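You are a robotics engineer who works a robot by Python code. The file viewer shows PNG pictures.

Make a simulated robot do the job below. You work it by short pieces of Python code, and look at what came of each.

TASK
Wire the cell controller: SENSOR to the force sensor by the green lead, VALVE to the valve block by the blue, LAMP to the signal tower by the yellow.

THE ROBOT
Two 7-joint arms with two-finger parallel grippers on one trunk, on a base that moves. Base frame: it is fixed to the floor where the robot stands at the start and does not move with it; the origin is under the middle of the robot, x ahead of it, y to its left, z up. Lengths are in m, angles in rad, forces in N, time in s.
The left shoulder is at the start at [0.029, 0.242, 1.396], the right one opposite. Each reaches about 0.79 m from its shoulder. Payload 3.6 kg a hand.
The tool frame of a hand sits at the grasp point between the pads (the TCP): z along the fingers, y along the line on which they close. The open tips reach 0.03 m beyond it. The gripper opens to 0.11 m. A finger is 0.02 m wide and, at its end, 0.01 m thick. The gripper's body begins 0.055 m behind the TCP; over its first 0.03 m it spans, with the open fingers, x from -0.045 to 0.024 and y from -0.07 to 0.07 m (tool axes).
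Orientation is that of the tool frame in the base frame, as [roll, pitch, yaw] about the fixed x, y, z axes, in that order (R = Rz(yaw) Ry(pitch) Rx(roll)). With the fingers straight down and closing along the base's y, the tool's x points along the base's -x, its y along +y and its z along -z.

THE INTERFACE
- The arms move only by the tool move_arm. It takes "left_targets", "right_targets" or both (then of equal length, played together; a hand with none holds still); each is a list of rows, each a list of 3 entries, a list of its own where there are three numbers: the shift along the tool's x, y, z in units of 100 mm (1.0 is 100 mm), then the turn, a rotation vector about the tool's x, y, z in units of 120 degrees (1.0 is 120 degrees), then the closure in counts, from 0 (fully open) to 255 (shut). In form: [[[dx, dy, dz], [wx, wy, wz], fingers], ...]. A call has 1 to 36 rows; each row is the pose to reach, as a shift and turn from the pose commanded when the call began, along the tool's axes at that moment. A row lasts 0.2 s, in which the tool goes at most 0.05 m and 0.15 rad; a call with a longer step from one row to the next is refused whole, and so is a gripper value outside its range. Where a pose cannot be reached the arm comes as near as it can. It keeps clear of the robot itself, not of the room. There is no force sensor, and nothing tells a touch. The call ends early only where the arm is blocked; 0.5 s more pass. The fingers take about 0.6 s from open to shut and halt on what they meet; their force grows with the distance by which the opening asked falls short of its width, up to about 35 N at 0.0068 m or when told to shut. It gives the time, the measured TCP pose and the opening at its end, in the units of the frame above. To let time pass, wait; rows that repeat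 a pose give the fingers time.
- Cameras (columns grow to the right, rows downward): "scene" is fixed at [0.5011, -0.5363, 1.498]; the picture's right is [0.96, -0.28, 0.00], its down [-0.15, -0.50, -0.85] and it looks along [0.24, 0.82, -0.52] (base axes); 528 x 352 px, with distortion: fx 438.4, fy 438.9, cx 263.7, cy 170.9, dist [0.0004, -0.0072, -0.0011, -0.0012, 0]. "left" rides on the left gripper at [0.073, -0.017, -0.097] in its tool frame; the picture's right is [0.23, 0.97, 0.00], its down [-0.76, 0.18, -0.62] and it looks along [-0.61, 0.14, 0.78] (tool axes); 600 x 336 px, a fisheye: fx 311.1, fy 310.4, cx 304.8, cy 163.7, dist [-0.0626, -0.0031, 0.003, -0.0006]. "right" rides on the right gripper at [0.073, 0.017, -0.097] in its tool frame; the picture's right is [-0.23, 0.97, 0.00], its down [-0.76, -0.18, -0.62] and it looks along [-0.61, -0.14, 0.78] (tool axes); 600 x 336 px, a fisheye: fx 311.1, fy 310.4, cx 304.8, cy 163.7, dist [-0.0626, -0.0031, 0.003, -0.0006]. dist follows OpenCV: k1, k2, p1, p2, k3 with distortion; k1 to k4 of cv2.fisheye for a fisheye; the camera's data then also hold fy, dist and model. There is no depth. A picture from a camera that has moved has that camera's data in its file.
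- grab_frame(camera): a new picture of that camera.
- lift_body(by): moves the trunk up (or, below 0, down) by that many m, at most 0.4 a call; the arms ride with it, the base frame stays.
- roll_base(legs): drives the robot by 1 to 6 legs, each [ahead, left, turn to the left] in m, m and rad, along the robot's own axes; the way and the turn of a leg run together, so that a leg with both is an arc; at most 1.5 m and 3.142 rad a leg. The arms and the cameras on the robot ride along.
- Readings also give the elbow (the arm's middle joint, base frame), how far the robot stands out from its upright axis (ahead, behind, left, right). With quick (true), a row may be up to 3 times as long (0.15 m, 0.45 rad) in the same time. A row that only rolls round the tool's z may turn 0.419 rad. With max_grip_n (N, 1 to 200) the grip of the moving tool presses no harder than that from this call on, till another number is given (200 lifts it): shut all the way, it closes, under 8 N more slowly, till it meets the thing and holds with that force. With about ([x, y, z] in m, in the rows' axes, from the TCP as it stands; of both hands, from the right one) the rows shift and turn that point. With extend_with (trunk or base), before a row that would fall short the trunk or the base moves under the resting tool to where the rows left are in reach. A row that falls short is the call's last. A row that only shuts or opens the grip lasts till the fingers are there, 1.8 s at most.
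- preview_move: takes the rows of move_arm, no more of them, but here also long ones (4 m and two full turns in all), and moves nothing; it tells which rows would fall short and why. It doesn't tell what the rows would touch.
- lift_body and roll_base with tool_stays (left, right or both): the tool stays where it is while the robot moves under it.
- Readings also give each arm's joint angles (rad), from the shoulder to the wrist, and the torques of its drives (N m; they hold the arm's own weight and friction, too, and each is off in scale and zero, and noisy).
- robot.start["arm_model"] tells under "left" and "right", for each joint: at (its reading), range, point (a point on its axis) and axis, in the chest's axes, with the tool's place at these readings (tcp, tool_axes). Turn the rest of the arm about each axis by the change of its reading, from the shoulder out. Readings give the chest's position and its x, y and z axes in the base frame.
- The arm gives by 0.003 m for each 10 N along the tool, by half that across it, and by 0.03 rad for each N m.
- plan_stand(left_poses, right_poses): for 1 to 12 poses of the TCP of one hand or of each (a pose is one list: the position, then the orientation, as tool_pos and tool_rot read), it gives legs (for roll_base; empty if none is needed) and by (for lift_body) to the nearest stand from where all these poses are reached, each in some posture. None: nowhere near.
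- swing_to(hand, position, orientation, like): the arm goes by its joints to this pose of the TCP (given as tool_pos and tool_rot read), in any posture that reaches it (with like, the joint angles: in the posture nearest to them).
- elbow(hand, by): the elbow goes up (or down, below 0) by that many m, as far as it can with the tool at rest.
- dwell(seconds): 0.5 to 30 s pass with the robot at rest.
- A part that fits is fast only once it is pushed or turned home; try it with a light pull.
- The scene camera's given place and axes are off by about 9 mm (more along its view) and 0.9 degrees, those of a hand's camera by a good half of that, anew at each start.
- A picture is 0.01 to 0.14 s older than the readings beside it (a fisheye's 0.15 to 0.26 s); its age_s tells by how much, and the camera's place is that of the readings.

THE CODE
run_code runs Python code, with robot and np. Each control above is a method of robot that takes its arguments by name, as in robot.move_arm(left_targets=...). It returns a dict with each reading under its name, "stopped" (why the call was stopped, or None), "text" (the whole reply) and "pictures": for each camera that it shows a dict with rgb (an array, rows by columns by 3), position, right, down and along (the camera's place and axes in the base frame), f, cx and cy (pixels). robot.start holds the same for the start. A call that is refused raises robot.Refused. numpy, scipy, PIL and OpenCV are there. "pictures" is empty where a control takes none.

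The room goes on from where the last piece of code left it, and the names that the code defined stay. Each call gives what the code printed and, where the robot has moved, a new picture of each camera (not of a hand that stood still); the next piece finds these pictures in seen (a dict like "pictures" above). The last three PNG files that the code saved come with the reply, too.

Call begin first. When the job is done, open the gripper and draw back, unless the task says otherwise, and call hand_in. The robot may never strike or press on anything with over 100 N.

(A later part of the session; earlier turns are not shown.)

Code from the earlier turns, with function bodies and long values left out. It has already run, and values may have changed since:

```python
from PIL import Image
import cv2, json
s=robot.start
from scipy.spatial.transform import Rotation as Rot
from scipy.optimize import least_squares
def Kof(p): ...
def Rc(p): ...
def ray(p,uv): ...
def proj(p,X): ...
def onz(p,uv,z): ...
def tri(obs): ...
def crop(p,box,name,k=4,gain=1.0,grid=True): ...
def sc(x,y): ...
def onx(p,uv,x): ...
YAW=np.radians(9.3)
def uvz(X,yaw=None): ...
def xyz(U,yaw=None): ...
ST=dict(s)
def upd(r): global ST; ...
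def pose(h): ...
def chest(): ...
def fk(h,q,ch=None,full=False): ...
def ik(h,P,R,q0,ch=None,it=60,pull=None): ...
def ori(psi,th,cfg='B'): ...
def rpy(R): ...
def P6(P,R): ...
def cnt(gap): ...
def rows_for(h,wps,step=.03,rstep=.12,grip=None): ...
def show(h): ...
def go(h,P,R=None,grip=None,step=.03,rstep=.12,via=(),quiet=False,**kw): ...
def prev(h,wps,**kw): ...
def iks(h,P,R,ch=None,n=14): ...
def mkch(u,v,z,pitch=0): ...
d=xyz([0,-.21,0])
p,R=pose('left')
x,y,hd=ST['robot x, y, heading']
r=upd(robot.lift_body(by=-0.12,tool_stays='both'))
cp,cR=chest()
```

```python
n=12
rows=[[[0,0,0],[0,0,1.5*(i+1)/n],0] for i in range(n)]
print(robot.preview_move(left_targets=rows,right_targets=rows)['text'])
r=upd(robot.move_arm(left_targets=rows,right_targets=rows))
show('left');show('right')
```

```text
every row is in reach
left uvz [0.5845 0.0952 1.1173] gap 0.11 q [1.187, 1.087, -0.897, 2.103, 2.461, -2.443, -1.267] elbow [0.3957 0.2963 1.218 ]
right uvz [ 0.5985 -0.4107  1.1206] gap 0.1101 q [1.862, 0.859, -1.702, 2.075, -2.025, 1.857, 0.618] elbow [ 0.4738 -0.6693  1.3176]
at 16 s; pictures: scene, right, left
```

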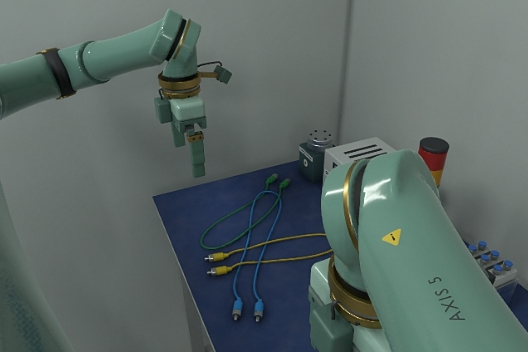

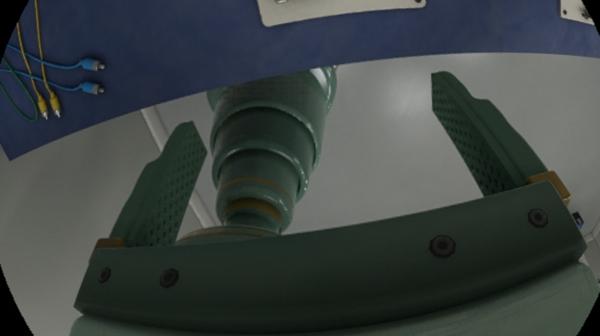

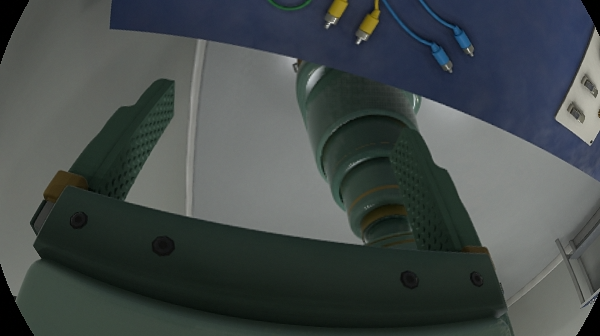

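```python
r=upd(robot.roll_base(legs=[[.12,0,0]]))
print(uvz(ST['robot x, y, heading'][:2]+[0]),ST['robot x, y, heading'])
OBS=[]
def keep(r,h,tag=''):
    p=dict(r['pictures'][h]);p['tool']=pose(h);p['h']=h;p['tag']=tag;OBS.append(p);return p
def snap(h,tag=''):
    r=robot.grab_frame(camera=h)
    p=dict(r['pictures'][h])
    if h!='scene':p['tool']=pose(h)
    p['h']=h;p['tag']=tag;OBS.append(p);return p
r=go('left',xyz([.76,.10,1.05]),ori(0,65))
print(r['text'])
```

```text
[ 0.3151 -0.2093  0.    ] [0.3448, -0.1556, 0.166]
left uvz [0.7594 0.1017 1.0508] gap 0.11 q [-0.037, 1.007, -0.25, 2.393, 0.346, -1.155, -1.822] elbow [0.3686 0.2892 1.0993]
   err mm [-0.6  1.7  0.8] rot deg [ 0.07 -0.02 -0.06]
time_s: 20.6
left_tool_pos: [0.733, 0.2231, 1.0508]
left_tool_rot: [-3.139, -1.135, 0.159]
left_finger_gap: 0.11
left_joint angles: [-0.037, 1.007, -0.25, 2.393, 0.346, -1.155, -1.822]
left_joint torques: [6.42, 8.72, 6.78, 2.57, -1.02, 0.22, -0.02]
left_elbow: [0.317, 0.345, 1.0993]
right_tool_pos: [0.7749, -0.2877, 1.1204]
right_tool_rot: [3.141, -0.001, 0.171]
right_finger_gap: 0.1101
right_joint angles: [1.862, 0.86, -1.702, 2.077, -2.025, 1.855, 0.614]
right_joint torques: [12.68, -0.81, 6.4, -1.35, -0.16, 0.18, -0.01]
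right_elbow: [0.6883, -0.5655, 1.3204]
left joints allow a turn about the tool's z of: [1.571, -2.618]
trunk travel left (down, up): [-0.39, 0.373]
robot x, y, heading: [0.3446, -0.1557, 0.166]
stands out: [0.501, 0.313, 0.58, 0.524]
chest position: [0.376, -0.153, 1.276]
chest axes: [[0.9825, 0.1685, -0.0797], [-0.1691, 0.9856, -0.0001], [0.0786, 0.0135, 0.9968]]
at 21 s; pictures: scene, right, left
```

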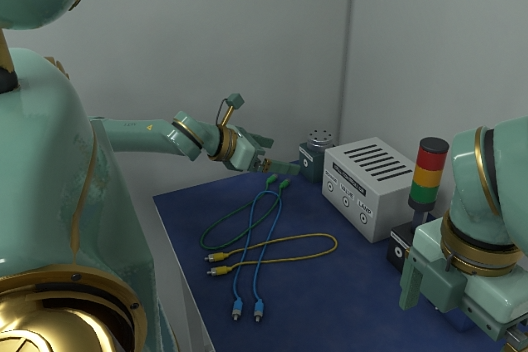

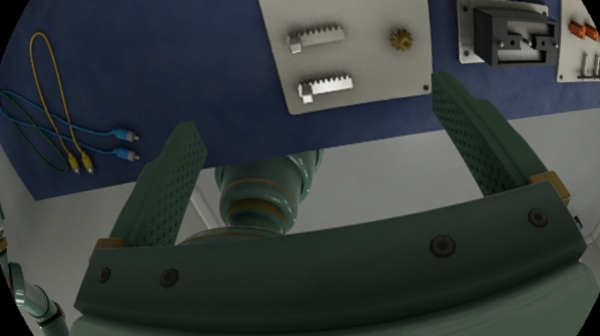

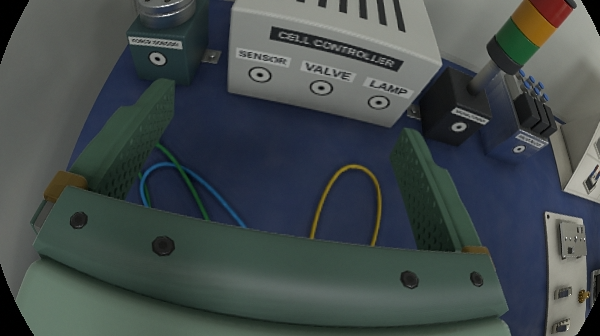

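```python
keep(r,'left','cal')
def rollz(R,a): return R@Rot.from_euler('z',np.radians(a)).as_matrix()
views=[([.84,.20,.98],ori(5,75)),([.84,.10,.97],rollz(ori(15,80),20)),([.85,.02,.98],rollz(ori(-10,75),-20)),([.84,-.10,.98],ori(-15,80)),([.87,-.05,1.0],rollz(ori(0,60),10)),([.87,.16,1.0],rollz(ori(-5,58),-15))]
ims=[]
for U,R in views:
    r=go('left',xyz(U),R)
    if r['stopped']:break
    robot.dwell(seconds=.5)
    ims.append(snap('left','cal')['rgb'])
def mosaic(ims,name,nc=2):
    while len(ims)%nc: ims=ims+[np.zeros_like(ims[0])]
    Image.fromarray(np.vstack([np.hstack(ims[i:i+nc]) for i in range(0,len(ims),nc)])).save(name)
mosaic(ims,'a.png')
```

```text
Traceback (most recent call last):
  File "code13", line 2, in <module>
    keep(r,'left','cal')
    ~~~~^^^^^^^^^^^^^^^^
  File "code12", line 6, in keep
    p=dict(r['pictures'][h]);p['tool']=pose(h);p['h']=h;p['tag']=tag;OBS.append(p);return p
           ~~~~~~~~~~~~~^^^
KeyError: 'left'
at 21 s; pictures: none, as the robot has not moved
```

```python
snap('left','cal')
def rollz(R,a): return R@Rot.from_euler('z',np.radians(a)).as_matrix()
views=[([.84,.20,.98],ori(5,75)),([.84,.10,.97],rollz(ori(15,80),20)),([.85,.02,.98],rollz(ori(-10,75),-20)),([.84,-.10,.98],ori(-15,80)),([.87,-.05,1.0],rollz(ori(0,60),10)),([.87,.16,1.0],rollz(ori(-5,58),-15))]
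ims=[]
for U,R in views:
    r=go('left',xyz(U),R)
    if r['stopped']:break
    upd(robot.dwell(seconds=.5))
    ims.append(snap('left','cal')['rgb'])
def mosaic(ims,name,nc=2):
    while len(ims)%nc: ims=ims+[np.zeros_like(ims[0])]
    Image.fromarray(np.vstack([np.hstack(ims[i:i+nc]) for i in range(0,len(ims),nc)])).save(name)
mosaic(ims,'a.png')
```

```text
left uvz [0.839  0.1987 0.9813] gap 0.11 q [0.026, 0.846, -0.232, 1.834, -0.117, -0.552, -1.874] elbow [0.3796 0.2609 1.067 ]
   err mm [-1.  -1.3  1.3] rot deg [-0.18  0.13 -0.11]
left uvz [0.8393 0.1007 0.9696] gap 0.11 q [0.098, 0.496, -0.377, 1.874, -0.49, -0.908, -2.032] elbow [0.3943 0.1691 0.9924]
   err mm [-0.7  0.7 -0.4] rot deg [0.14 0.04 0.06]
left uvz [0.852  0.0203 0.9811] gap 0.11 q [0.173, 0.553, -0.422, 1.915, 0.005, -0.639, -1.906] elbow [0.4135 0.1835 1.0069]
   err mm [2.  0.3 1.1] rot deg [ 0.13 -0.34  0.23]
left uvz [ 0.8398 -0.1021  0.9797] gap 0.11 q [0.229, 0.356, -0.635, 1.871, -0.325, -0.66, -2.103] elbow [0.4322 0.1243 0.9834]
   err mm [-0.2 -2.1 -0.3] rot deg [0.14 0.   0.11]
left uvz [ 0.8694 -0.0498  0.9981] gap 0.11 q [0.428, 0.337, -0.588, 1.909, 0.236, -1.367, -2.218] elbow [0.4875 0.1204 0.9984]
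   err mm [-0.6  0.2 -1.9] rot deg [-0.09  0.1  -0.08]
left uvz [0.8703 0.1622 1.0029] gap 0.11 q [0.267, 0.796, -0.211, 1.836, 0.792, -0.941, -2.293] elbow [0.431  0.2502 1.0616]
   err mm [0.3 2.2 2.9] rot deg [ 0.07 -0.17 -0.05]
at 33 s; pictures: scene, left, a.png
```

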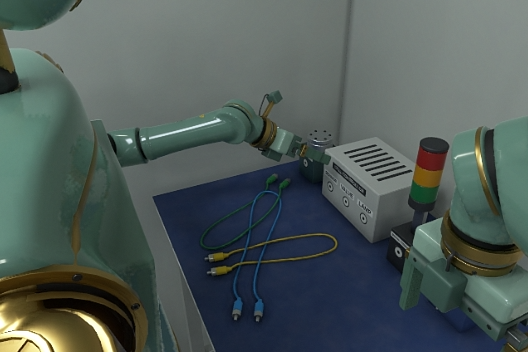

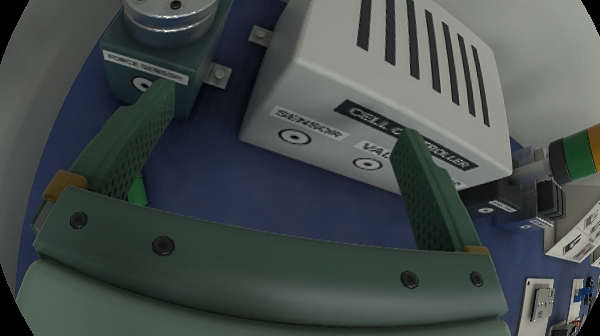

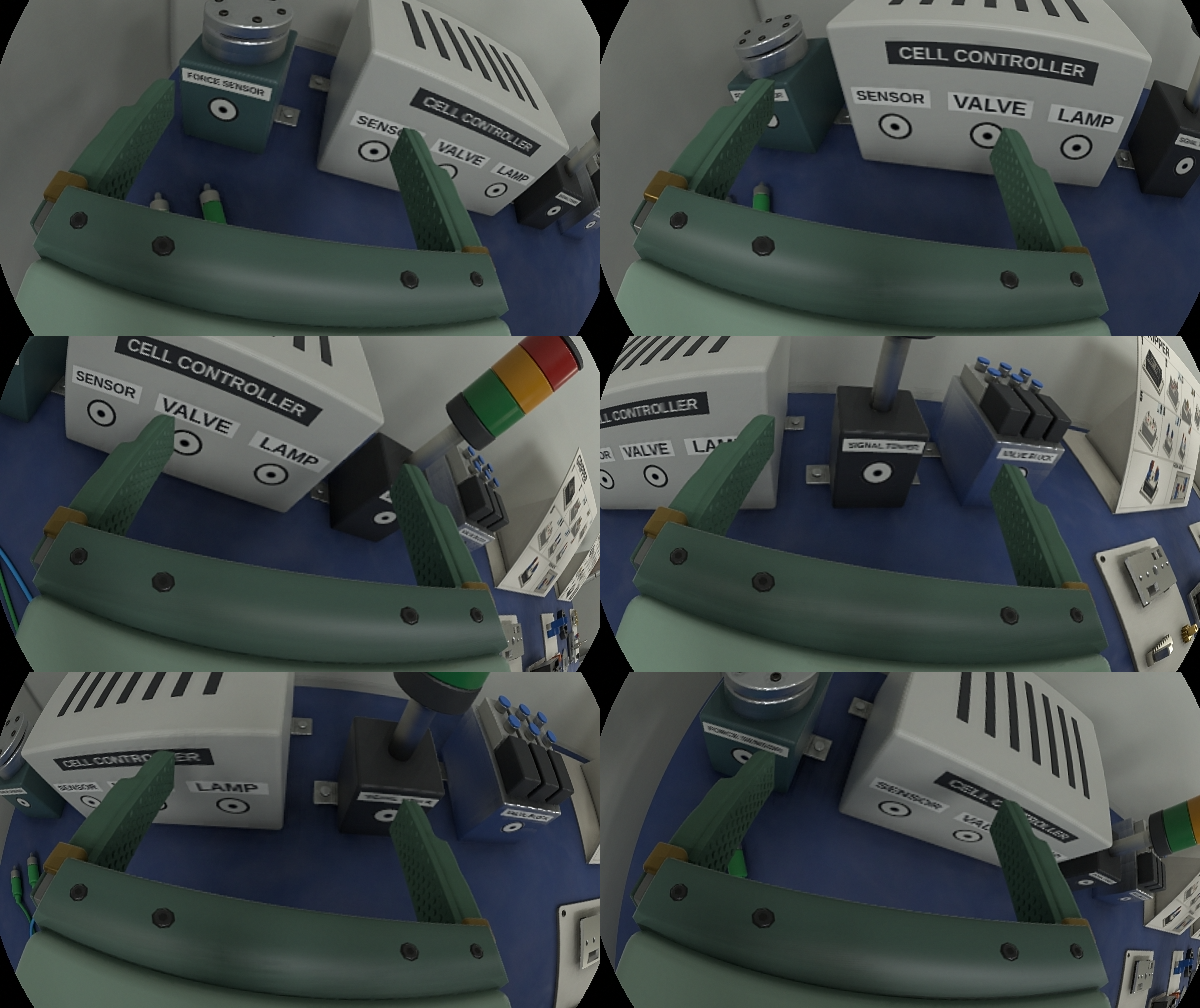

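```python
def blob(p,uv,r=3.5):
    g=cv2.cvtColor(p['rgb'],cv2.COLOR_RGB2GRAY).astype(np.float32);k=8
    c=np.array(uv,float)
    W=9
    pa=cv2.resize(cv2.getRectSubPix(g,(2*W+1,2*W+1),tuple(c)),None,fx=k,fy=k,interpolation=cv2.INTER_CUBIC)
    yy,xx=np.mgrid[:pa.shape[0],:pa.shape[1]];xx=(xx+.5)/k-.5-W;yy=(yy+.5)/k-.5-W
    m=np.hypot(xx,yy)<r
    i=np.argmin(np.where(m,pa,999));lo=pa.flat[i];hi=np.percentile(pa[np.hypot(xx-xx.flat[i],yy-yy.flat[i])<7],90)
    th=(lo+hi)/2
    n,lab=cv2.connectedComponents((pa<th).astype(np.uint8));mm=lab==lab.flat[i]
    w=(th-pa)*mm
    return c+[(w*xx).sum()/w.sum(),(w*yy).sum()/w.sum()],mm.sum()/k/k
names=['FS','SENSOR','VALVE','LAMP','TW','VB']
man={0:{'FS':(157,59),'SENSOR':(260,75),'VALVE':(321,88),'LAMP':(379,102),'TW':(459,127),'VB':(519,149)},
1:{'FS':(223,109),'SENSOR':(374,151),'LAMP':(496,190),'TW':(554,211)},
2:{'SENSOR':(295,127),'VALVE':(387,135),'LAMP':(477,147),'TW':(578,173)},
3:{'SENSOR':(101,77),'VALVE':(186,106),'LAMP':(270,138),'TW':(386,182)},
4:{'VALVE':(55,140),'TW':(278,136)},
5:{'LAMP':(233,133),'TW':(388,143),'VB':(513,156),'FS':(24,130)},
6:{'SENSOR':(294,136),'VALVE':(367,164),'TW':(486,210),'VB':(526,227)}}
DET=[]
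for i,d in man.items():
    for n,uv in d.items():
        c,a=blob(OBS[i],uv,2.5);print(i,n,c.round(2),round(a,1))
        if a<45 and np.linalg.norm(c-uv)<2.2:DET.append((i,n,c))
SK={}
for n in names:
    X,e=tri([(OBS[i],c) for i,m,c in DET if m==n]);SK[n]=X;print(n,uvz(X),e)
p=OBS[0];P,R=p['tool'];print(R.T@(p['position']-P),R.T@Rc(p))
```

```text
0 FS [156.96  58.53] 13.5
0 SENSOR [259.48  74.56] 17.9
0 VALVE [320.78  87.59] 16.7
0 LAMP [378.32 102.14] 16.1
0 TW [458.44 126.8 ] 10.7
0 VB [518.7  148.66] 5.2
1 FS [222.5  109.44] 37.2
1 SENSOR [373.6  151.19] 35.1
1 LAMP [495.72 190.02] 16.3
1 TW [553.57 210.51] 6.6
2 SENSOR [294.47 126.35] 43.7
2 VALVE [387.09 135.7 ] 48.8
2 LAMP [476.13 147.29] 42.1
2 TW [576.41 175.11] 253.1
3 SENSOR [100.63  77.13] 39.3
3 VALVE [184.1  106.74] 45.2
3 LAMP [270.62 138.45] 39.8
3 TW [384.72 181.67] 18.4
4 VALVE [ 54.79 140.15] 27.2
4 TW [277.18 136.71] 40.4
5 LAMP [232.2  133.79] 24.9
5 TW [387.73 143.29] 24.7
5 VB [512.09 155.17] 10.7
5 FS [ 22.67 130.24] 4.8
6 SENSOR [293.97 136.82] 22.8
6 VALVE [367.32 163.97] 18.0
6 TW [485.35 210.03] 6.0
6 VB [523.84 226.38] 295.8
FS [0.9282 0.2619 0.9077] [array([-0.6,  1. ]), array([ 0.9, -4.1]), array([0.7, 1.6])]
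SENSOR [0.9254 0.1384 0.9049] [array([0. , 2.8]), array([ 1.8, -1. ]), array([-0.7,  0.5]), array([-0.5, -1.3]), array([-0.1, -2.4])]
VALVE [0.9246 0.0705 0.9062] [array([0.4, 1.6]), array([-1.2,  1.5]), array([ 1.5, -3.1])]
LAMP [0.9258 0.0014 0.9028] [array([0.4, 1.8]), array([ 1. , -1.8]), array([-3. , -0.7]), array([ 0.1, -2.3]), array([2. , 2.7])]
TW [ 0.9241 -0.1163  0.9014] [array([0.1, 1.5]), array([ 0.7, -1.2]), array([-0. , -1.5]), array([-0.2,  3.1]), array([-0.9,  2.8]), array([ 1.1, -2.7])]
VB [ 0.926  -0.2516  0.8983] [array([0.4, 0.4]), array([-0.7, -0.6])]
[ 0.0727 -0.0185 -0.0971] [[ 0.2258 -0.7621 -0.6068]
 [ 0.9742  0.1758  0.1417]
 [-0.0013 -0.6231  0.7821]]
at 33 s; pictures: none, as the robot has not moved
```

```python
for p in OBS:
    P,R=p['tool'];print(R.T@(p['position']-P),np.degrees(Rot.from_matrix(R.T@Rc(p)).as_rotvec()))
HE={'left':np.zeros(6),'right':np.zeros(6),'scene':np.zeros(6)}
def cor(p,he=None,d=None):
    he=HE[p['h']] if he is None else he
    q=dict(p);R=Rc(p);pos=p['position']+R@he[:3];R=R@Rot.from_rotvec(he[3:]).as_matrix()
    if d is not None: pos=pos+d[:3];R=Rot.from_rotvec(d[3:]).as_matrix()@R
    q['position']=pos;q['right'],q['down'],q['along']=R.T
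    return q
def BA(DET,cams=('left',),sp=.0005,sr=.001,X0=None,verbose=True):
    nm=sorted(set(n for i,n,c in DET));ids=sorted(set(i for i,n,c in DET))
    X0={n:tri([(cor(OBS[i]),c) for i,m,c in DET if m==n])[0] for n in nm}
    def un(x):
        he=dict(HE);k=0
        for c in cams: he[c]=x[k:k+6];k+=6
        X={n:x[k+3*j:k+3*j+3] for j,n in enumerate(nm)};k+=3*len(nm)
        D={i:x[k+6*j:k+6*j+6] for j,i in enumerate(ids)}
        return he,X,D
    def f(x):
        he,X,D=un(x);o=[]
        for i in ids:
            q=cor(OBS[i],he[OBS[i]['h']],D[i]);dd=[(n,c) for j,n,c in DET if j==i]
            o.append((proj(q,[X[n] for n,c in dd]).reshape(-1,2)-np.array([c for n,c in dd])).ravel()/.25)
        for c in cams:o.append(he[c]/np.r_[[.004]*3,[.007]*3]/(2 if c=='scene' else 1))
        for i in ids:o.append(D[i]/np.r_[[sp]*3,[sr]*3])
        return np.concatenate(o)
    x0=np.concatenate([HE[c] for c in cams]+[X0[n] for n in nm]+[np.zeros(6*len(ids))])
    so=least_squares(f,x0,x_scale=1e-3,loss='soft_l1',f_scale=2)
    he,X,D=un(so.x);sd=np.sqrt(np.diag(np.linalg.inv(so.jac.T@so.jac)))
    if verbose:
        print('px rms',np.sqrt(np.mean(so.fun[:2*len(DET)]**2))*.25,'max',np.abs(so.fun[:2*len(DET)]).max()*.25)
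        for j,c in enumerate(cams):print(c,he[c][:3]*1000,np.degrees(he[c][3:]),'sd',sd[6*j:6*j+3]*1000,np.degrees(sd[6*j+3:6*j+6]))
        for j,n in enumerate(nm):print(n,uvz(X[n]),(sd[6*len(cams)+3*j:][:3]*1000).round(1))
        for i in ids:print(i,(D[i][:3]*1000).round(1),np.degrees(D[i][3:]).round(2))
    return he,X,D
he,X,D=BA(DET)
```

```text
[ 0.0727 -0.0185 -0.0971] [-32.5399 -25.7606  73.8666]
[ 0.0725 -0.0191 -0.0964] [-32.4412 -25.8381  73.7934]
[ 0.0731 -0.0175 -0.0963] [-32.6492 -25.6825  73.783 ]
[ 0.0738 -0.0172 -0.0986] [-32.5663 -25.7161  73.8556]
[ 0.0717 -0.0176 -0.0982] [-32.4816 -25.7549  73.7394]
[ 0.0739 -0.0179 -0.0963] [-32.5575 -25.8579  73.7586]
[ 0.0711 -0.0171 -0.0971] [-32.5991 -25.7571  73.8837]
px rms 0.07907105210604148 max 0.17576013970881377
left [ 6.5277 -0.6416  2.0263] [-0.282   0.5974 -0.3197] sd [1.1609 1.6638 0.9901] [0.1711 0.1357 0.1282]
FS [0.9285 0.2517 0.9046] [2.3 1.4 1.3]
LAMP [ 0.9252 -0.0072  0.9049] [2.  1.2 1. ]
SENSOR [0.9269 0.1294 0.9047] [1.8 1.2 1.1]
TW [ 0.924  -0.125   0.9044] [2.  1.2 1.2]
VALVE [0.9261 0.0609 0.9046] [1.8 1.2 1.2]
VB [ 0.9223 -0.2558  0.9046] [2.4 2.3 2.2]
0 [-1.7 -0.3 -0.4] [-0.04  0.08 -0.  ]
1 [ 0.2 -1.1  0.2] [-0.02 -0.01 -0.03]
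2 [0.3 0.4 0.2] [ 0.02 -0.02  0.  ]
3 [ 0.5  0.3 -0.3] [ 0.01 -0.01  0.03]
4 [0.1 0.2 0.4] [ 0.01 -0.01  0.01]
5 [-0.7 -0.5 -0.3] [-0.    0.04 -0.03]
6 [0.5 0.8 0.3] [ 0.   -0.03  0.04]
at 33 s; pictures: none, as the robot has not moved
```

```python
HE.update(he);SK=dict(X)
YAW=np.radians(8.6)
NOM={}
for h,sg in(('left',1),('right',-1)):
    P,R=(np.array(s[h+'_tool_pos']),Rot.from_euler('xyz',s[h+'_tool_rot']).as_matrix())
    NOM[h]=[np.array([.073,-.017*sg,-.097]),None]
Rl=Rot.from_matrix([p['tool'][1].T@Rc(p) for p in OBS]).mean().as_matrix()
NOM['left'][1]=Rl;print(Rl.T)
M=np.diag([1,-1,1.]);Rr_=M@Rl;Rr_[:,0]*=-1;NOM['right'][1]=Rr_;print(Rr_.T)
def fuse(p):
    if p['h']=='scene' or p.get('fused'):return p
    P,R=p['tool'];t,Rn=NOM[p['h']]
    U_,_,V_=np.linalg.svd(Rc(p));R2=U_@V_@Rn.T
    Rm=Rot.from_matrix([R,R2]).mean().as_matrix()
    Pm=(P+p['position']-Rm@t)/2
    p['tool']=(Pm,Rm);p['position']=Pm+Rm@t;p['right'],p['down'],p['along']=(Rm@Rn).T;p['fused']=True
    return p
for p in OBS:fuse(p)
def look(h,tag='',dw=.5):
    if dw:upd(robot.dwell(seconds=dw))
    p=fuse(snap(h,tag));p['i']=len(OBS)-1
    return cor(p)
views=[([.85,.20,.96],ori(25,45)),([.84,.22,.95],ori(0,50)),([.84,.20,.96],ori(60,40)),([.80,.19,.96],ori(25,65))]
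V=[]
for U,R in views:
    r=go('left',xyz(U),R)
    if r['stopped']:break
    V.append(look('left'))
mosaic([v['rgb'] for v in V],'a.png');print([v['i'] for v in V])
```

```text
[[ 0.2267  0.974  -0.001 ]
 [-0.7618  0.1766 -0.6233]
 [-0.6069  0.1421  0.782 ]]
[[-0.2267  0.974   0.001 ]
 [-0.7618 -0.1766 -0.6233]
 [-0.6069 -0.1421  0.782 ]]
left uvz [0.8505 0.2001 0.9591] gap 0.11 q [0.347, 0.637, -0.255, 1.785, 0.6, -1.499, -1.932] elbow [0.4564 0.2166 1.0341]
   err mm [ 0.5  0.1 -0.9] rot deg [-0.04 -0.34  0.09]
left uvz [0.8406 0.2203 0.9488] gap 0.11 q [0.215, 0.929, -0.29, 1.747, 0.826, -0.885, -2.468] elbow [0.4118 0.2792 1.0833]
   err mm [ 0.6  0.3 -1.2] rot deg [-0.02  0.27  0.25]
left uvz [0.8387 0.1985 0.9596] gap 0.11 q [0.48, 0.279, -0.122, 1.644, 0.391, -2.054, -1.447] elbow [0.5046 0.1188 1.0093]
   err mm [-1.3 -1.5 -0.4] rot deg [-0.14 -0.02 -0.13]
left uvz [0.8005 0.1894 0.9601] gap 0.11 q [0.084, 0.787, -0.384, 1.993, 0.026, -1.251, -1.555] elbow [0.3863 0.2499 1.0472]
   err mm [ 0.5 -0.6  0.1] rot deg [ 0.46 -0.01 -0.13]
[7, 8, 9, 10]
at 41 s; pictures: scene, left, a.png
```

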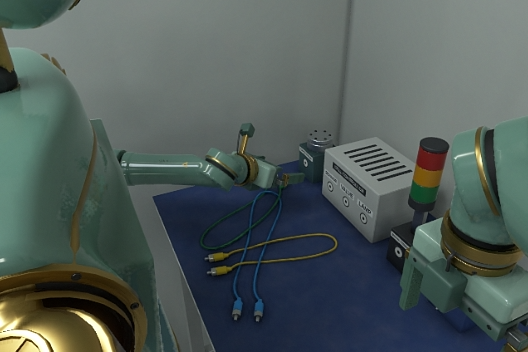

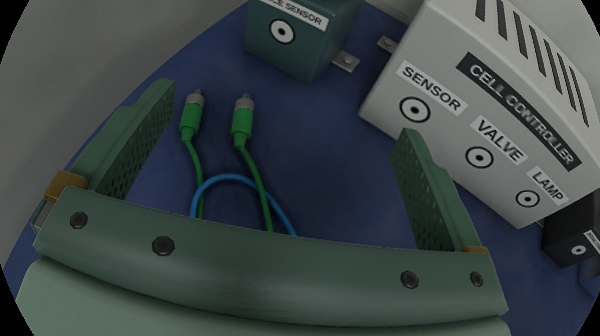

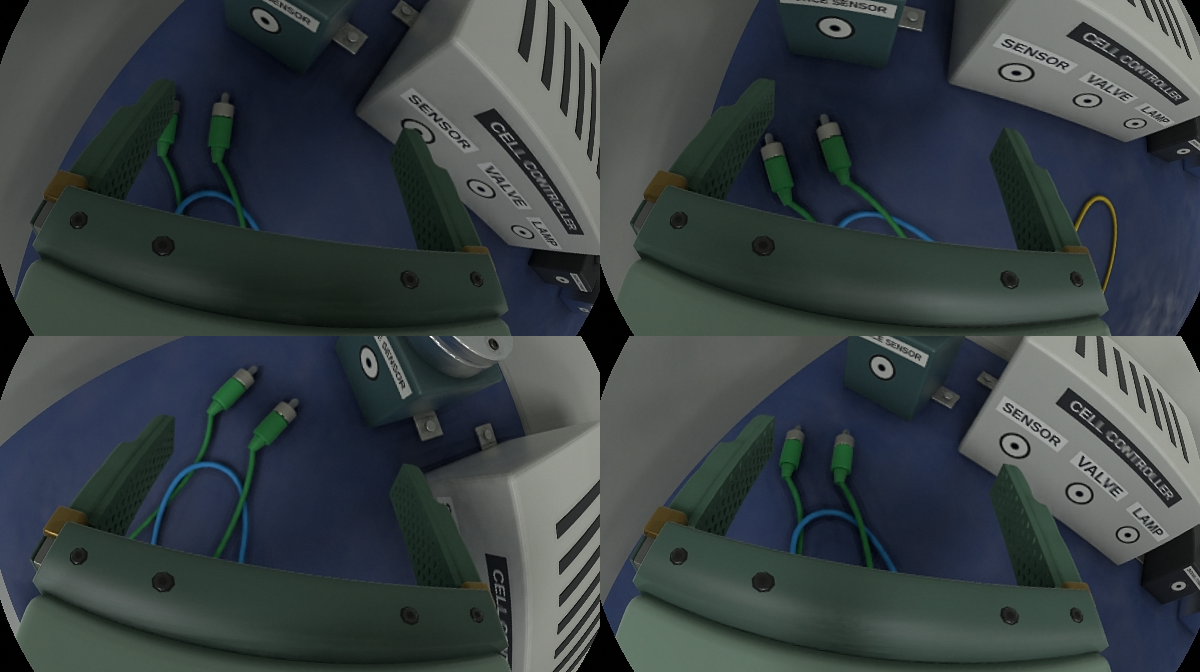

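```python
def addsock(i,which=None,tol=4):
    p=cor(OBS[i])
    for n in which or names:
        uv=proj(p,SK[n])
        if not(12<uv[0]<p['rgb'].shape[1]-12 and 10<uv[1]<p['rgb'].shape[0]-12):continue
        c,a=blob(p,uv,tol);print(i,n,(c-uv).round(1),round(a,1))
        if a<70 and np.linalg.norm(c-uv)<tol:DET.append((i,n,c))
addsock(7,['FS','VALVE','LAMP']);addsock(8,['FS','SENSOR','VALVE','LAMP']);addsock(9,['FS']);addsock(10,['FS','SENSOR','VALVE','LAMP','TW'])
he,X,D=BA(DET);HE.update(he);SK.update(X)
mosaic([crop(OBS[7],(150,80,260,180),None,6,1.8),crop(OBS[8],(150,105,260,205),None,6,1.8),crop(OBS[9],(195,20,305,120),None,6,1.8),crop(OBS[10],(160,75,270,175),None,6,1.8)],'a.png')
crop(OBS[2],(260,90,420,170),'b.png',8,1.3);
```

```text
7 FS [1.1 1.6] 34.7
7 VALVE [1.7 2.3] 21.8
7 LAMP [1.5 2.2] 11.8
8 FS [ 1.3 -0.8] 46.7
8 SENSOR [ 1.5 -0.8] 35.2
8 VALVE [ 1.2 -0.8] 21.2
8 LAMP [ 1.2 -0.7] 12.0
9 FS [-1.   0.7] 33.6
10 FS [1.  1.1] 34.1
10 SENSOR [1.6 1.4] 39.9
10 VALVE [1.5 1.2] 32.0
10 LAMP [1.5 1.2] 20.8
10 TW [1.4 0.8] 9.8
px rms 0.0642430786403226 max 0.25547243036919554
left [ 8.1527 -0.1122  2.5945] [-0.1678  0.4595 -0.3465] sd [0.7111 0.754  0.7572] [0.1297 0.0952 0.1022]
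FS [0.9252 0.2612 0.9049] [0.8 0.8 1. ]
LAMP [0.9254 0.0027 0.9052] [0.8 0.7 0.8]
SENSOR [0.9253 0.1389 0.905 ] [0.7 0.7 0.8]
TW [ 0.9257 -0.1149  0.9047] [0.9 0.8 0.9]
VALVE [0.9253 0.0707 0.9051] [0.7 0.7 0.8]
VB [ 0.9255 -0.2447  0.9051] [1.7 2.  2. ]
0 [-1.7 -0.4 -0.4] [-0.05  0.08 -0.01]
1 [-0.  -0.6  0.3] [-0.03 -0.01 -0.01]
2 [ 0.6 -0.2  0.6] [-0.   -0.04 -0.02]
3 [ 0.3  0.1 -0.1] [-0.   -0.01  0.01]
4 [0.1 0.5 0.1] [ 0.02 -0.01  0.02]
5 [-0.1 -0.2 -0.1] [-0.01  0.01 -0.01]
6 [-0.2  0.1  0.1] [-0.02  0.    0.  ]
7 [ 0.3  0.8 -0.3] [ 0.04 -0.    0.03]
8 [-0.5  0.1 -0.1] [ 0.01  0.02 -0.02]
9 [ 0.2 -0.5 -0.1] [-0.02 -0.01 -0.01]
10 [0.2 0.4 0. ] [ 0.07 -0.   -0.  ]
at 41 s; pictures: a.png, b.png
```

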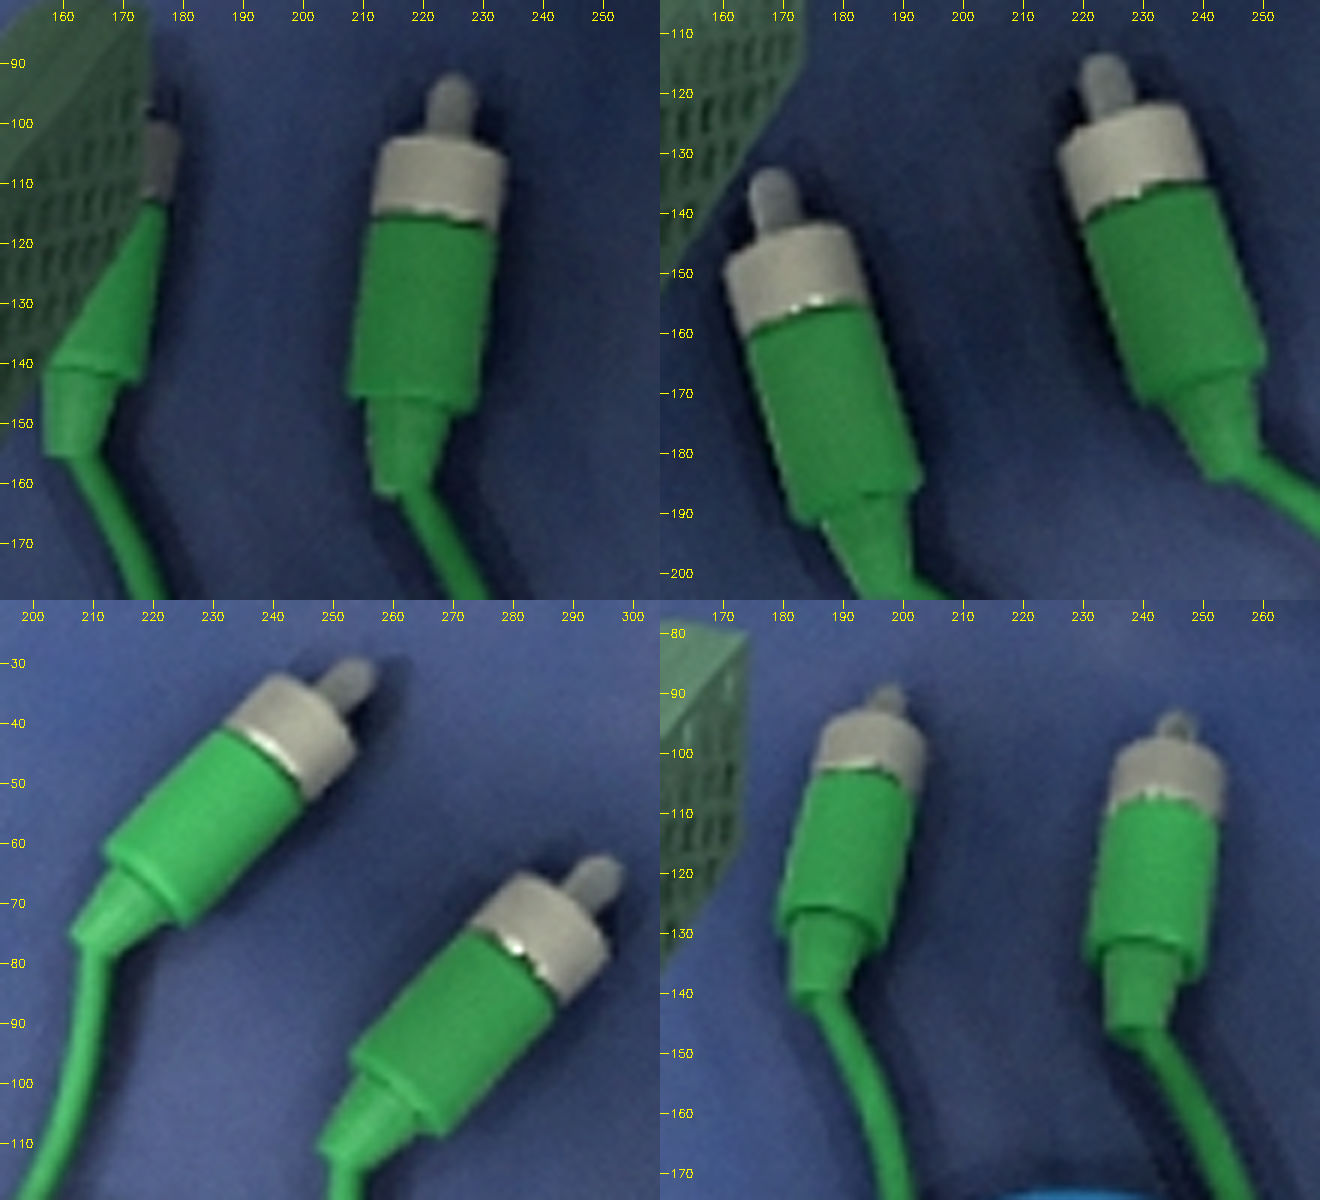

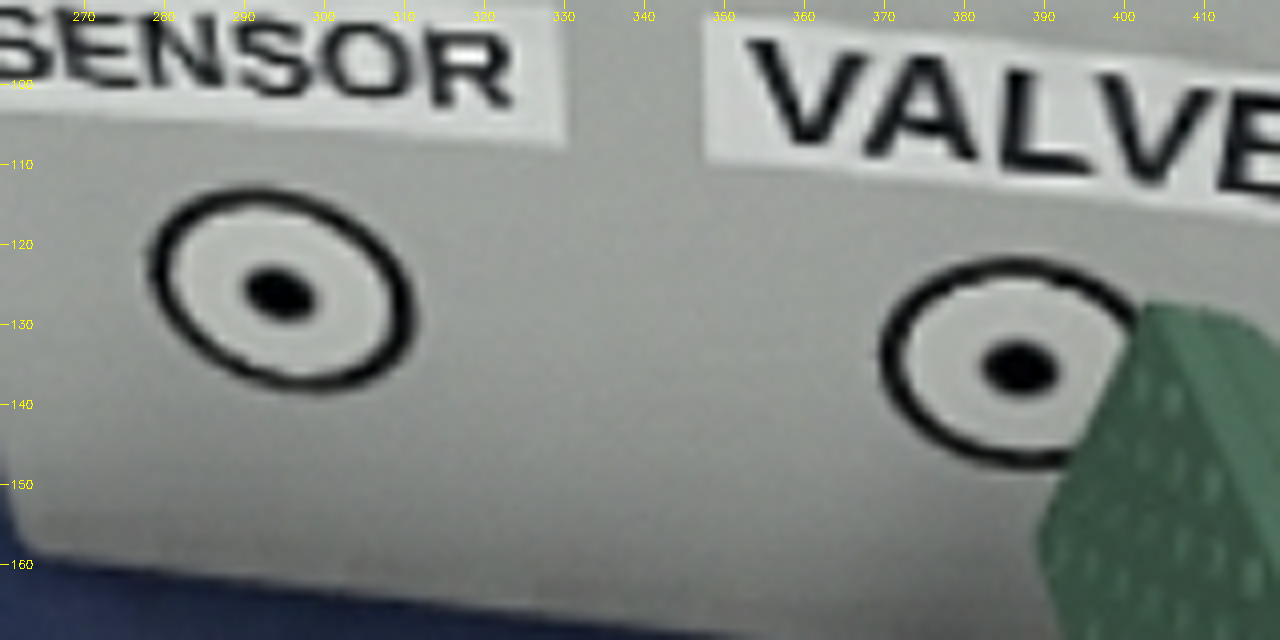

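```python
from scipy.ndimage import map_coordinates,gaussian_filter
# plug: origin at the collar's front face, a = axis towards the pin
GEO=dict(rp=.0025,lp=.010,rc=.0075,lc=.008,rb=.007,lb=.028,r1=.0048,r2=.003,lr=.038)
def model_pts(C,a,cam,G,parts='pcbr'):
    "edge points with a neighbour along the edge"
    a=a/np.linalg.norm(a);pts=[];tan=[];lab=[]
    w=cam-C;w=w-a*(w@a);d=np.linalg.norm(w);w/=d;n=np.cross(a,w)
    def side(s0,s1,r0,r1,k,l):
        for t in np.linspace(0,1,k):
            r=r0+(r1-r0)*t;c=r/d
            for sg in(-1,1):
                pts.append(C+a*(s0+(s1-s0)*t)+r*(c*w+sg*np.sqrt(1-c*c)*n));tan.append(a);lab.append(l)
    def arc(s0,r,l,m=55,k=7):
        for an in np.radians(np.linspace(-m,m,k)):
            pts.append(C+a*s0+r*(np.cos(an)*w+np.sin(an)*n));tan.append(-np.sin(an)*w+np.cos(an)*n);lab.append(l)
    if 'p' in parts:
        side(G['lp']*.45,G['lp']-G['rp'],G['rp'],G['rp'],3,'p')
        c=C+a*(G['lp']-G['rp']);v=cam-c;v/=np.linalg.norm(v);e1=a-v*(a@v);e1/=np.linalg.norm(e1);e2=np.cross(v,e1)
        for an in np.radians([-60,-30,0,30,60]):
            pts.append(c+G['rp']*(np.cos(an)*e1+np.sin(an)*e2));tan.append(-np.sin(an)*e1+np.cos(an)*e2);lab.append('t')
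    if 'c' in parts:
        side(-.0015,-G['lc']+.0015,G['rc'],G['rc'],4,'c');arc(0,G['rc'],'f');arc(-G['lc'],G['rc']-.0002,'g')
    if 'b' in parts:
        side(-G['lc']-.002,-G['lb']+.002,G['rb'],G['rb'],8,'b');arc(-G['lb'],G['rb'],'k',65)
    if 'r' in parts:
        side(-G['lb']-.003,-G['lr']+.001,G['r1']+(G['r2']-G['r1'])*.3,G['r1']+(G['r2']-G['r1'])*.9,4,'r')
    return np.array(pts),np.array(tan),lab
def edges(p,uv,nr,rad):
    if 'sm' not in p: p['sm']=gaussian_filter(np.sqrt(p['rgb'].astype(float)),(.6,.6,0))
    ts=np.arange(-rad-.5,rad+.51,.125);xy=uv[:,None,:]+ts[None,:,None]*nr[:,None,:]
    pr=np.stack([map_coordinates(p['sm'][...,c],[xy[...,1],xy[...,0]],order=1) for c in range(3)],-1)
    g=np.linalg.norm(pr[:,8:]-pr[:,:-8],axis=-1);tt=ts[4:-4]
    g=gaussian_filter(g,(0,2))
    j=np.argmax(g*np.exp(-.5*(tt/(rad*1.2))**2),1)
    return tt[j],g[np.arange(len(j)),j]
def ax_(yw,pt): return np.array([np.cos(yw)*np.cos(pt),np.sin(yw)*np.cos(pt),np.sin(pt)])
def fitplug(views,x0,mk,prior=None,parts='pcbr',rads=(3,2,1.5,1.2),mask=None,verb=True):
    "mk(x,view)->C,a,G"
    x=np.array(x0,float)
    for rad in rads:
        T=[]
        for p in views:
            C,a,G=mk(x,p);P,t,lab=model_pts(C,a,p['position'],G,parts);uv=proj(p,P);d=proj(p,P+t*1e-4)-uv;d/=np.linalg.norm(d,axis=1)[:,None];nr=np.c_[-d[:,1],d[:,0]]
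            o,g=edges(p,uv,nr,rad);w=np.clip(g/1.0,0,1)*(g>.3)
            if mask:w=w*mask(p,uv,P,lab)
            T.append((uv+o[:,None]*nr,nr,w))
        def f(x):
            o=[]
            for p,(tg,nr,w) in zip(views,T):
                C,a,G=mk(x,p);P,t,lab=model_pts(C,a,p['position'],G,parts);o.append(((proj(p,P)-tg)*nr).sum(1)*w/.4)
            if prior:o.append(prior(x))
            return np.concatenate(o)
        so=least_squares(f,x,x_scale='jac',loss='cauchy',max_nfev=25);x=so.x
    if verb:
        try:sd=np.sqrt(np.diag(np.linalg.inv(so.jac.T@so.jac)))
        except: sd=None
        print('fit med res px',np.median(np.abs(so.fun))*.4,'sd',sd)
    return x
def overlay(p,C,a,G=None,half=50,k=6,gain=1.6,extra=(),parts='pcbr',ctr=None):
    G=G or GEO
    P,t,lab=model_pts(C,a,p['position'],G,parts);uv=proj(p,P);c=proj(p,C-a*.012) if ctr is None else ctr
    H,W=p['rgb'].shape[:2]
    x0=int(np.clip(c[0]-half,0,W-2*half));y0=int(np.clip(c[1]-half,0,H-2*half))
    im=crop(p,(x0,y0,x0+2*half,y0+2*half),None,k,gain)
    for u in uv: cv2.circle(im,(int((u[0]-x0+.5)*k),int((u[1]-y0+.5)*k)),2,(255,0,0),-1)
    for X_ in extra:
        u=proj(p,X_);cv2.drawMarker(im,(int((u[0]-x0+.5)*k),int((u[1]-y0+.5)*k)),(0,255,255),0,10,1)
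    return im
VV={i:cor(OBS[i],d=D[i]) for i in(7,8,9,10)}
def cc(o,x,y,k=6):return(o[0]+(x+.5)/k-.5,o[1]+(y+.5)/k-.5)
t2,e=tri([(VV[7],cc((150,80),452,95)),(VV[8],cc((150,105),445,75)),(VV[9],cc((195,20),600,277)),(VV[10],cc((160,75),518,128))]);print(uvz(t2),e)
k2,e=tri([(VV[7],cc((150,80),411,403)),(VV[8],cc((150,105),542,382)),(VV[9],cc((195,20),397,497)),(VV[10],cc((160,75),485,362))]);print(uvz(k2),e)
t1,e=tri([(VV[8],cc((150,105),113,190)),(VV[9],cc((195,20),352,80)),(VV[10],cc((160,75),228,102))]);print(uvz(t1),e)
k1,e=tri([(VV[8],cc((150,105),199,502)),(VV[9],cc((195,20),145,288)),(VV[10],cc((160,75),172,330))]);print(uvz(k1),e)
print(np.linalg.norm(t2-k2),np.linalg.norm(t1-k1))
gk=list(GEO)
a=(t2-k2)/np.linalg.norm(t2-k2);g0=np.array([GEO[k] for k in gk])
mk=lambda x,p:(x[:3],ax_(x[3],x[4]),dict(zip(gk,x[5:])))
x=fitplug(list(VV.values()),np.r_[t2-a*.0075,np.arctan2(a[1],a[0]),0,g0],mk,prior=lambda x:(x[5:]-g0)/.003,rads=(3,3,2,1.5,1.2))
print(uvz(x[:3]),np.degrees(x[3]-YAW),np.degrees(x[4]),dict(zip(gk,(x[5:]*1000).round(2))))
mosaic([overlay(v,*mk(x,v)) for v in VV.values()],'a.png')
```

```text
[0.8775 0.2575 0.868 ] [array([0.4, 0.3]), array([-0.1, -0.1]), array([-0.1, -0.1]), array([-0.1, -0.1])]
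[0.846  0.2394 0.8669] [array([ 0.2, -0.3]), array([ 0.3, -0.2]), array([-0.4,  0.1]), array([-0.3,  0. ])]
[0.8575 0.2923 0.8677] [array([0.1, 0.1]), array([ 0.1, -0.2]), array([-0.,  0.])]
[0.8258 0.2742 0.8673] [array([ 0.3, -0.2]), array([-0.1, -0.1]), array([-0.2,  0.1])]
0.03638196571816994 0.036473093174667785
code19:13: RuntimeWarning: invalid value encountered in sqrt
  pts.append(C+a*(s0+(s1-s0)*t)+r*(c*w+sg*np.sqrt(1-c*c)*n));tan.append(a);lab.append(l)
fit med res px 0.08492296085250567 sd [0.0001 0.0001 0.0003 0.002  0.0132 0.0001 0.0002 0.0001 0.0001 0.     0.0002 0.0002 0.0001 0.003 ]
[0.8715 0.2543 0.8669] 30.059695050966305 -0.7361837527055075 {'rp': np.float64(2.94), 'lp': np.float64(9.67), 'rc': np.float64(7.6), 'lc': np.float64(9.04), 'rb': np.float64(7.66), 'lb': np.float64(30.73), 'r1': np.float64(4.82), 'r2': np.float64(3.72), 'lr': np.float64(38.01)}
at 41 s; pictures: a.png
```

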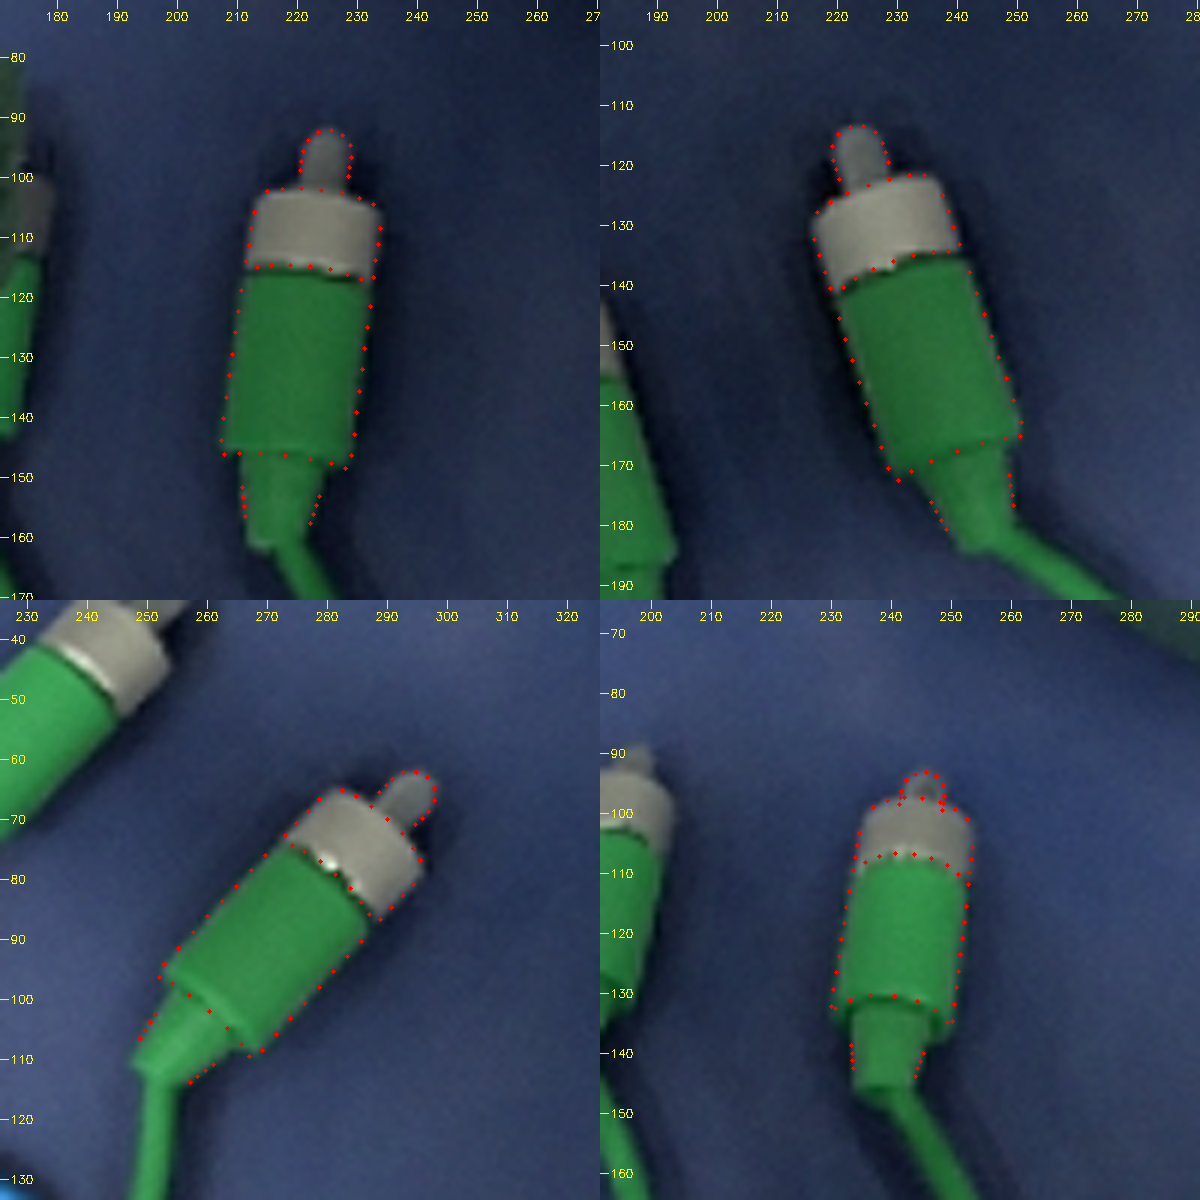

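```python
GEO.update(rp=.0028,lp=.0097,rc=.0075,lc=.009,rb=.0075,lb=.0306,r1=.0048,r2=.0036,lr=.038)
TZ=.860
mk5=lambda x,p:(x[:3],ax_(x[3],x[4]),GEO)
G2=fitplug(list(VV.values()),x[:5],mk5)
a=(t1-k1)/np.linalg.norm(t1-k1)
G1=fitplug([VV[8],VV[9],VV[10]],np.r_[t1-a*.007,np.arctan2(a[1],a[0]),0],mk5)
for g in(G1,G2):print(uvz(g[:3]),np.degrees(g[3]-YAW),np.degrees(g[4]))
TH=40
def grasp_pose(g,th=TH,back=.019,clear=.002):
    a=ax_(g[3],0);R=ori(np.degrees(g[3]-YAW),th);t=np.radians(th)
    corner=R@[-.01,0,.03];h=.0075-clear
    mid=h*(np.tan(t)-1/np.tan(t))/2*(-1)*(-1)  # chord centre ahead of the corner
    mid=h*(1/np.tan(t)-np.tan(t))/2
    c=np.array(g[:3])-a*back;c[2]=TZ+clear
    return c-a*mid-corner,R
P,R=grasp_pose(G1);print(uvz(P))
r=go('left',P+[0,0,.04],R,grip=cnt(.036))
v=look('left')
Pt,Rt=v['tool'];gap=ST['left_finger_gap']
im=crop(v,(180,40,420,260),None,5,1.7)
def mark(im,p,X_,o,k,col=(255,0,0)):
    u=proj(p,X_);cv2.drawMarker(im,(int((u[0]-o[0]+.5)*k),int((u[1]-o[1]+.5)*k)),col,0,10,1)
for sx in(-1,1):
    for sy in(-1,1):
        for z in(.03,0,-.02):mark(im,v,Pt+Rt@[.01*sx,sy*gap/2,z],(180,40),5)
        mark(im,v,Pt+Rt@[.01*sx,sy*(gap/2+.01),.03],(180,40),5,(0,255,255))
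Image.fromarray(im).save('a.png')
```

```text
fit med res px 0.15859059591165875 sd [0.0001 0.0001 0.0002 0.0019 0.0066]
fit med res px 0.16918727269973477 sd [0.0001 0.0001 0.0002 0.0028 0.0075]
[0.8513 0.2893 0.8669] 30.158300235808788 -0.9009046847737624
[0.8714 0.2542 0.8672] 30.024974769774513 -0.7087420730390468
[0.824  0.2734 0.8914]
left uvz [0.8244 0.2739 0.9331] gap 0.0361 q [0.335, 0.899, -0.365, 1.681, 0.764, -1.346, -1.833] elbow [0.4353 0.2746 1.0839]
   err mm [0.5 0.5 1.7] rot deg [-0.09 -0.07 -0.18]
at 43 s; pictures: scene, left, a.png
```

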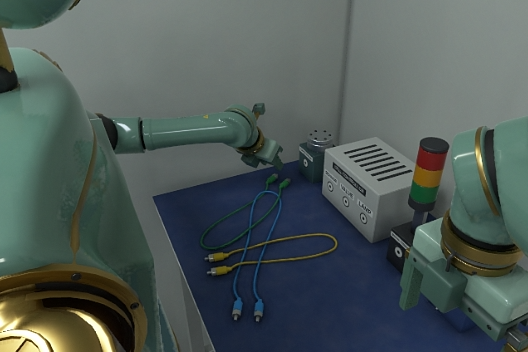

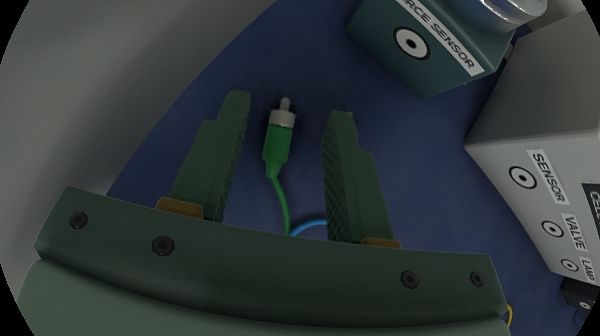

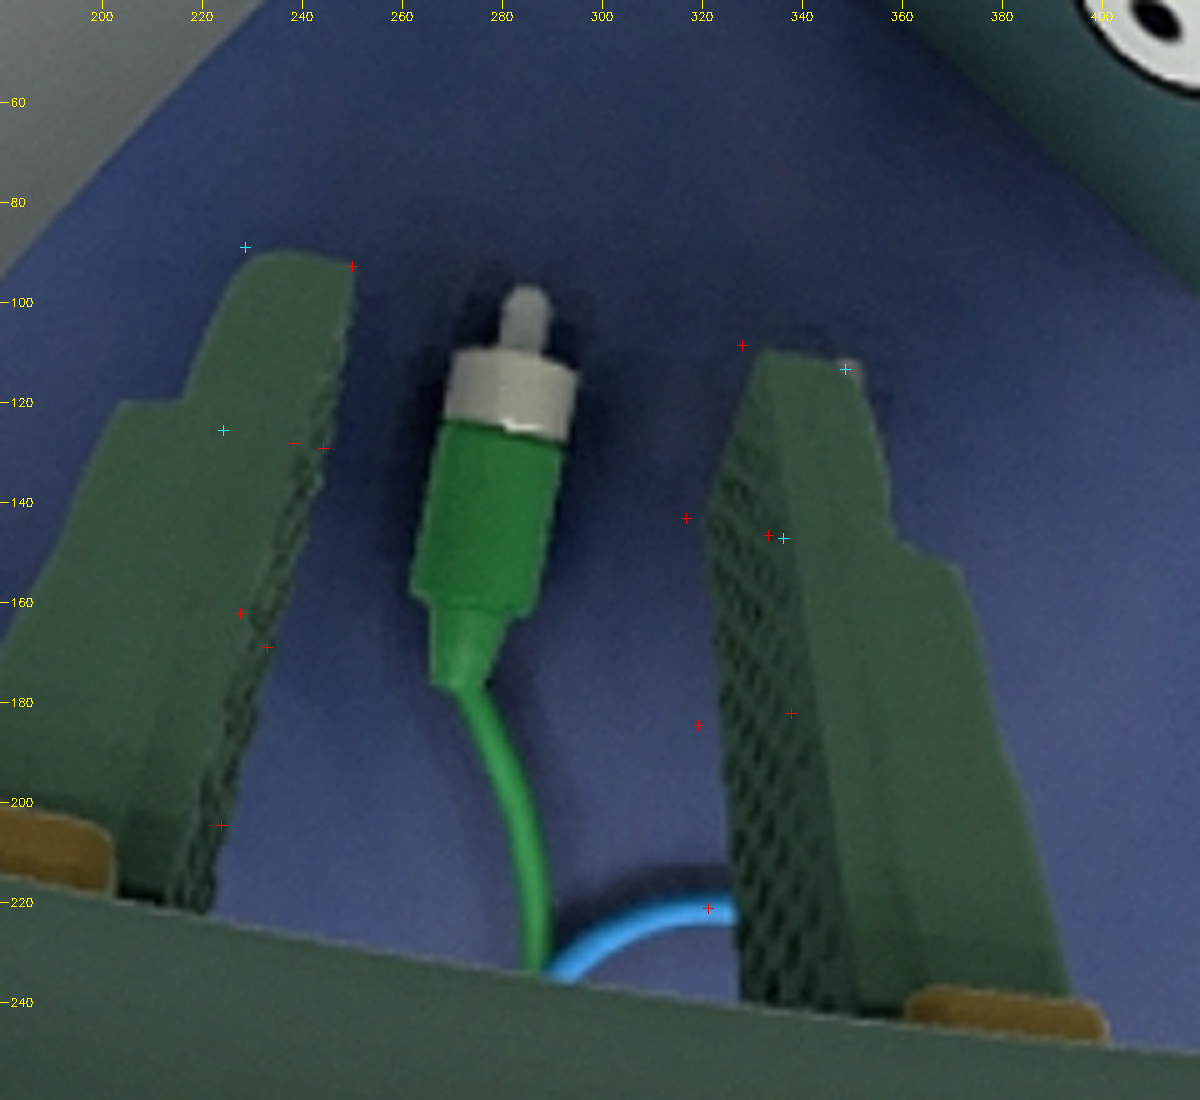

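```python
_look=look
def look(h,tag='',dw=.5):
    v=_look(h,tag,dw)
    ST[h+'_tool_pos']=v['tool'][0].tolist();ST[h+'_tool_rot']=rpy(v['tool'][1]).tolist()
    return v
def lying(v,g,parts='pcb',rads=(4,3,2,1.5,1.2)):
    x=fitplug([v],[g[0],g[1],g[3]],lambda x,p:(np.array([x[0],x[1],TZ+.0072]),ax_(x[2],0),GEO),parts=parts,rads=rads)
    g=np.array([x[0],x[1],TZ+.0072,x[2],0]);print('plug',uvz(g[:3]),np.degrees(g[3]-YAW));return g
v=look('left');g=lying(v,G1)
P,R=grasp_pose(g)
r=go('left',P+[0,0,.004],R,step=.012)
v=look('left');g=lying(v,g)
P,R=grasp_pose(g);print('to go',uvz(P-pose('left')[0])*1000)
Image.fromarray(overlay(v,g[:3],ax_(g[3],0),half=80,k=6)).save('a.png')
```

```text
fit med res px 0.1720027562365707 sd [0.0001 0.0001 0.005 ]
plug [0.8513 0.2885 0.8672] 29.946308003894888
left uvz [0.8216 0.2723 0.8939] gap 0.0361 q [0.304, 0.845, -0.382, 1.597, 0.66, -1.236, -1.864] elbow [0.4355 0.2609 1.0718]
   err mm [-2.4 -0.4 -1.5] rot deg [ 0.05 -0.1   0.05]
fit med res px 0.19604836789219304 sd [0.0001 0.0001 0.0046]
plug [0.8504 0.2887 0.8672] 30.148876278154248
to go [ 2.1075 -0.466  -2.403 ]
at 45 s; pictures: scene, left, a.png
```

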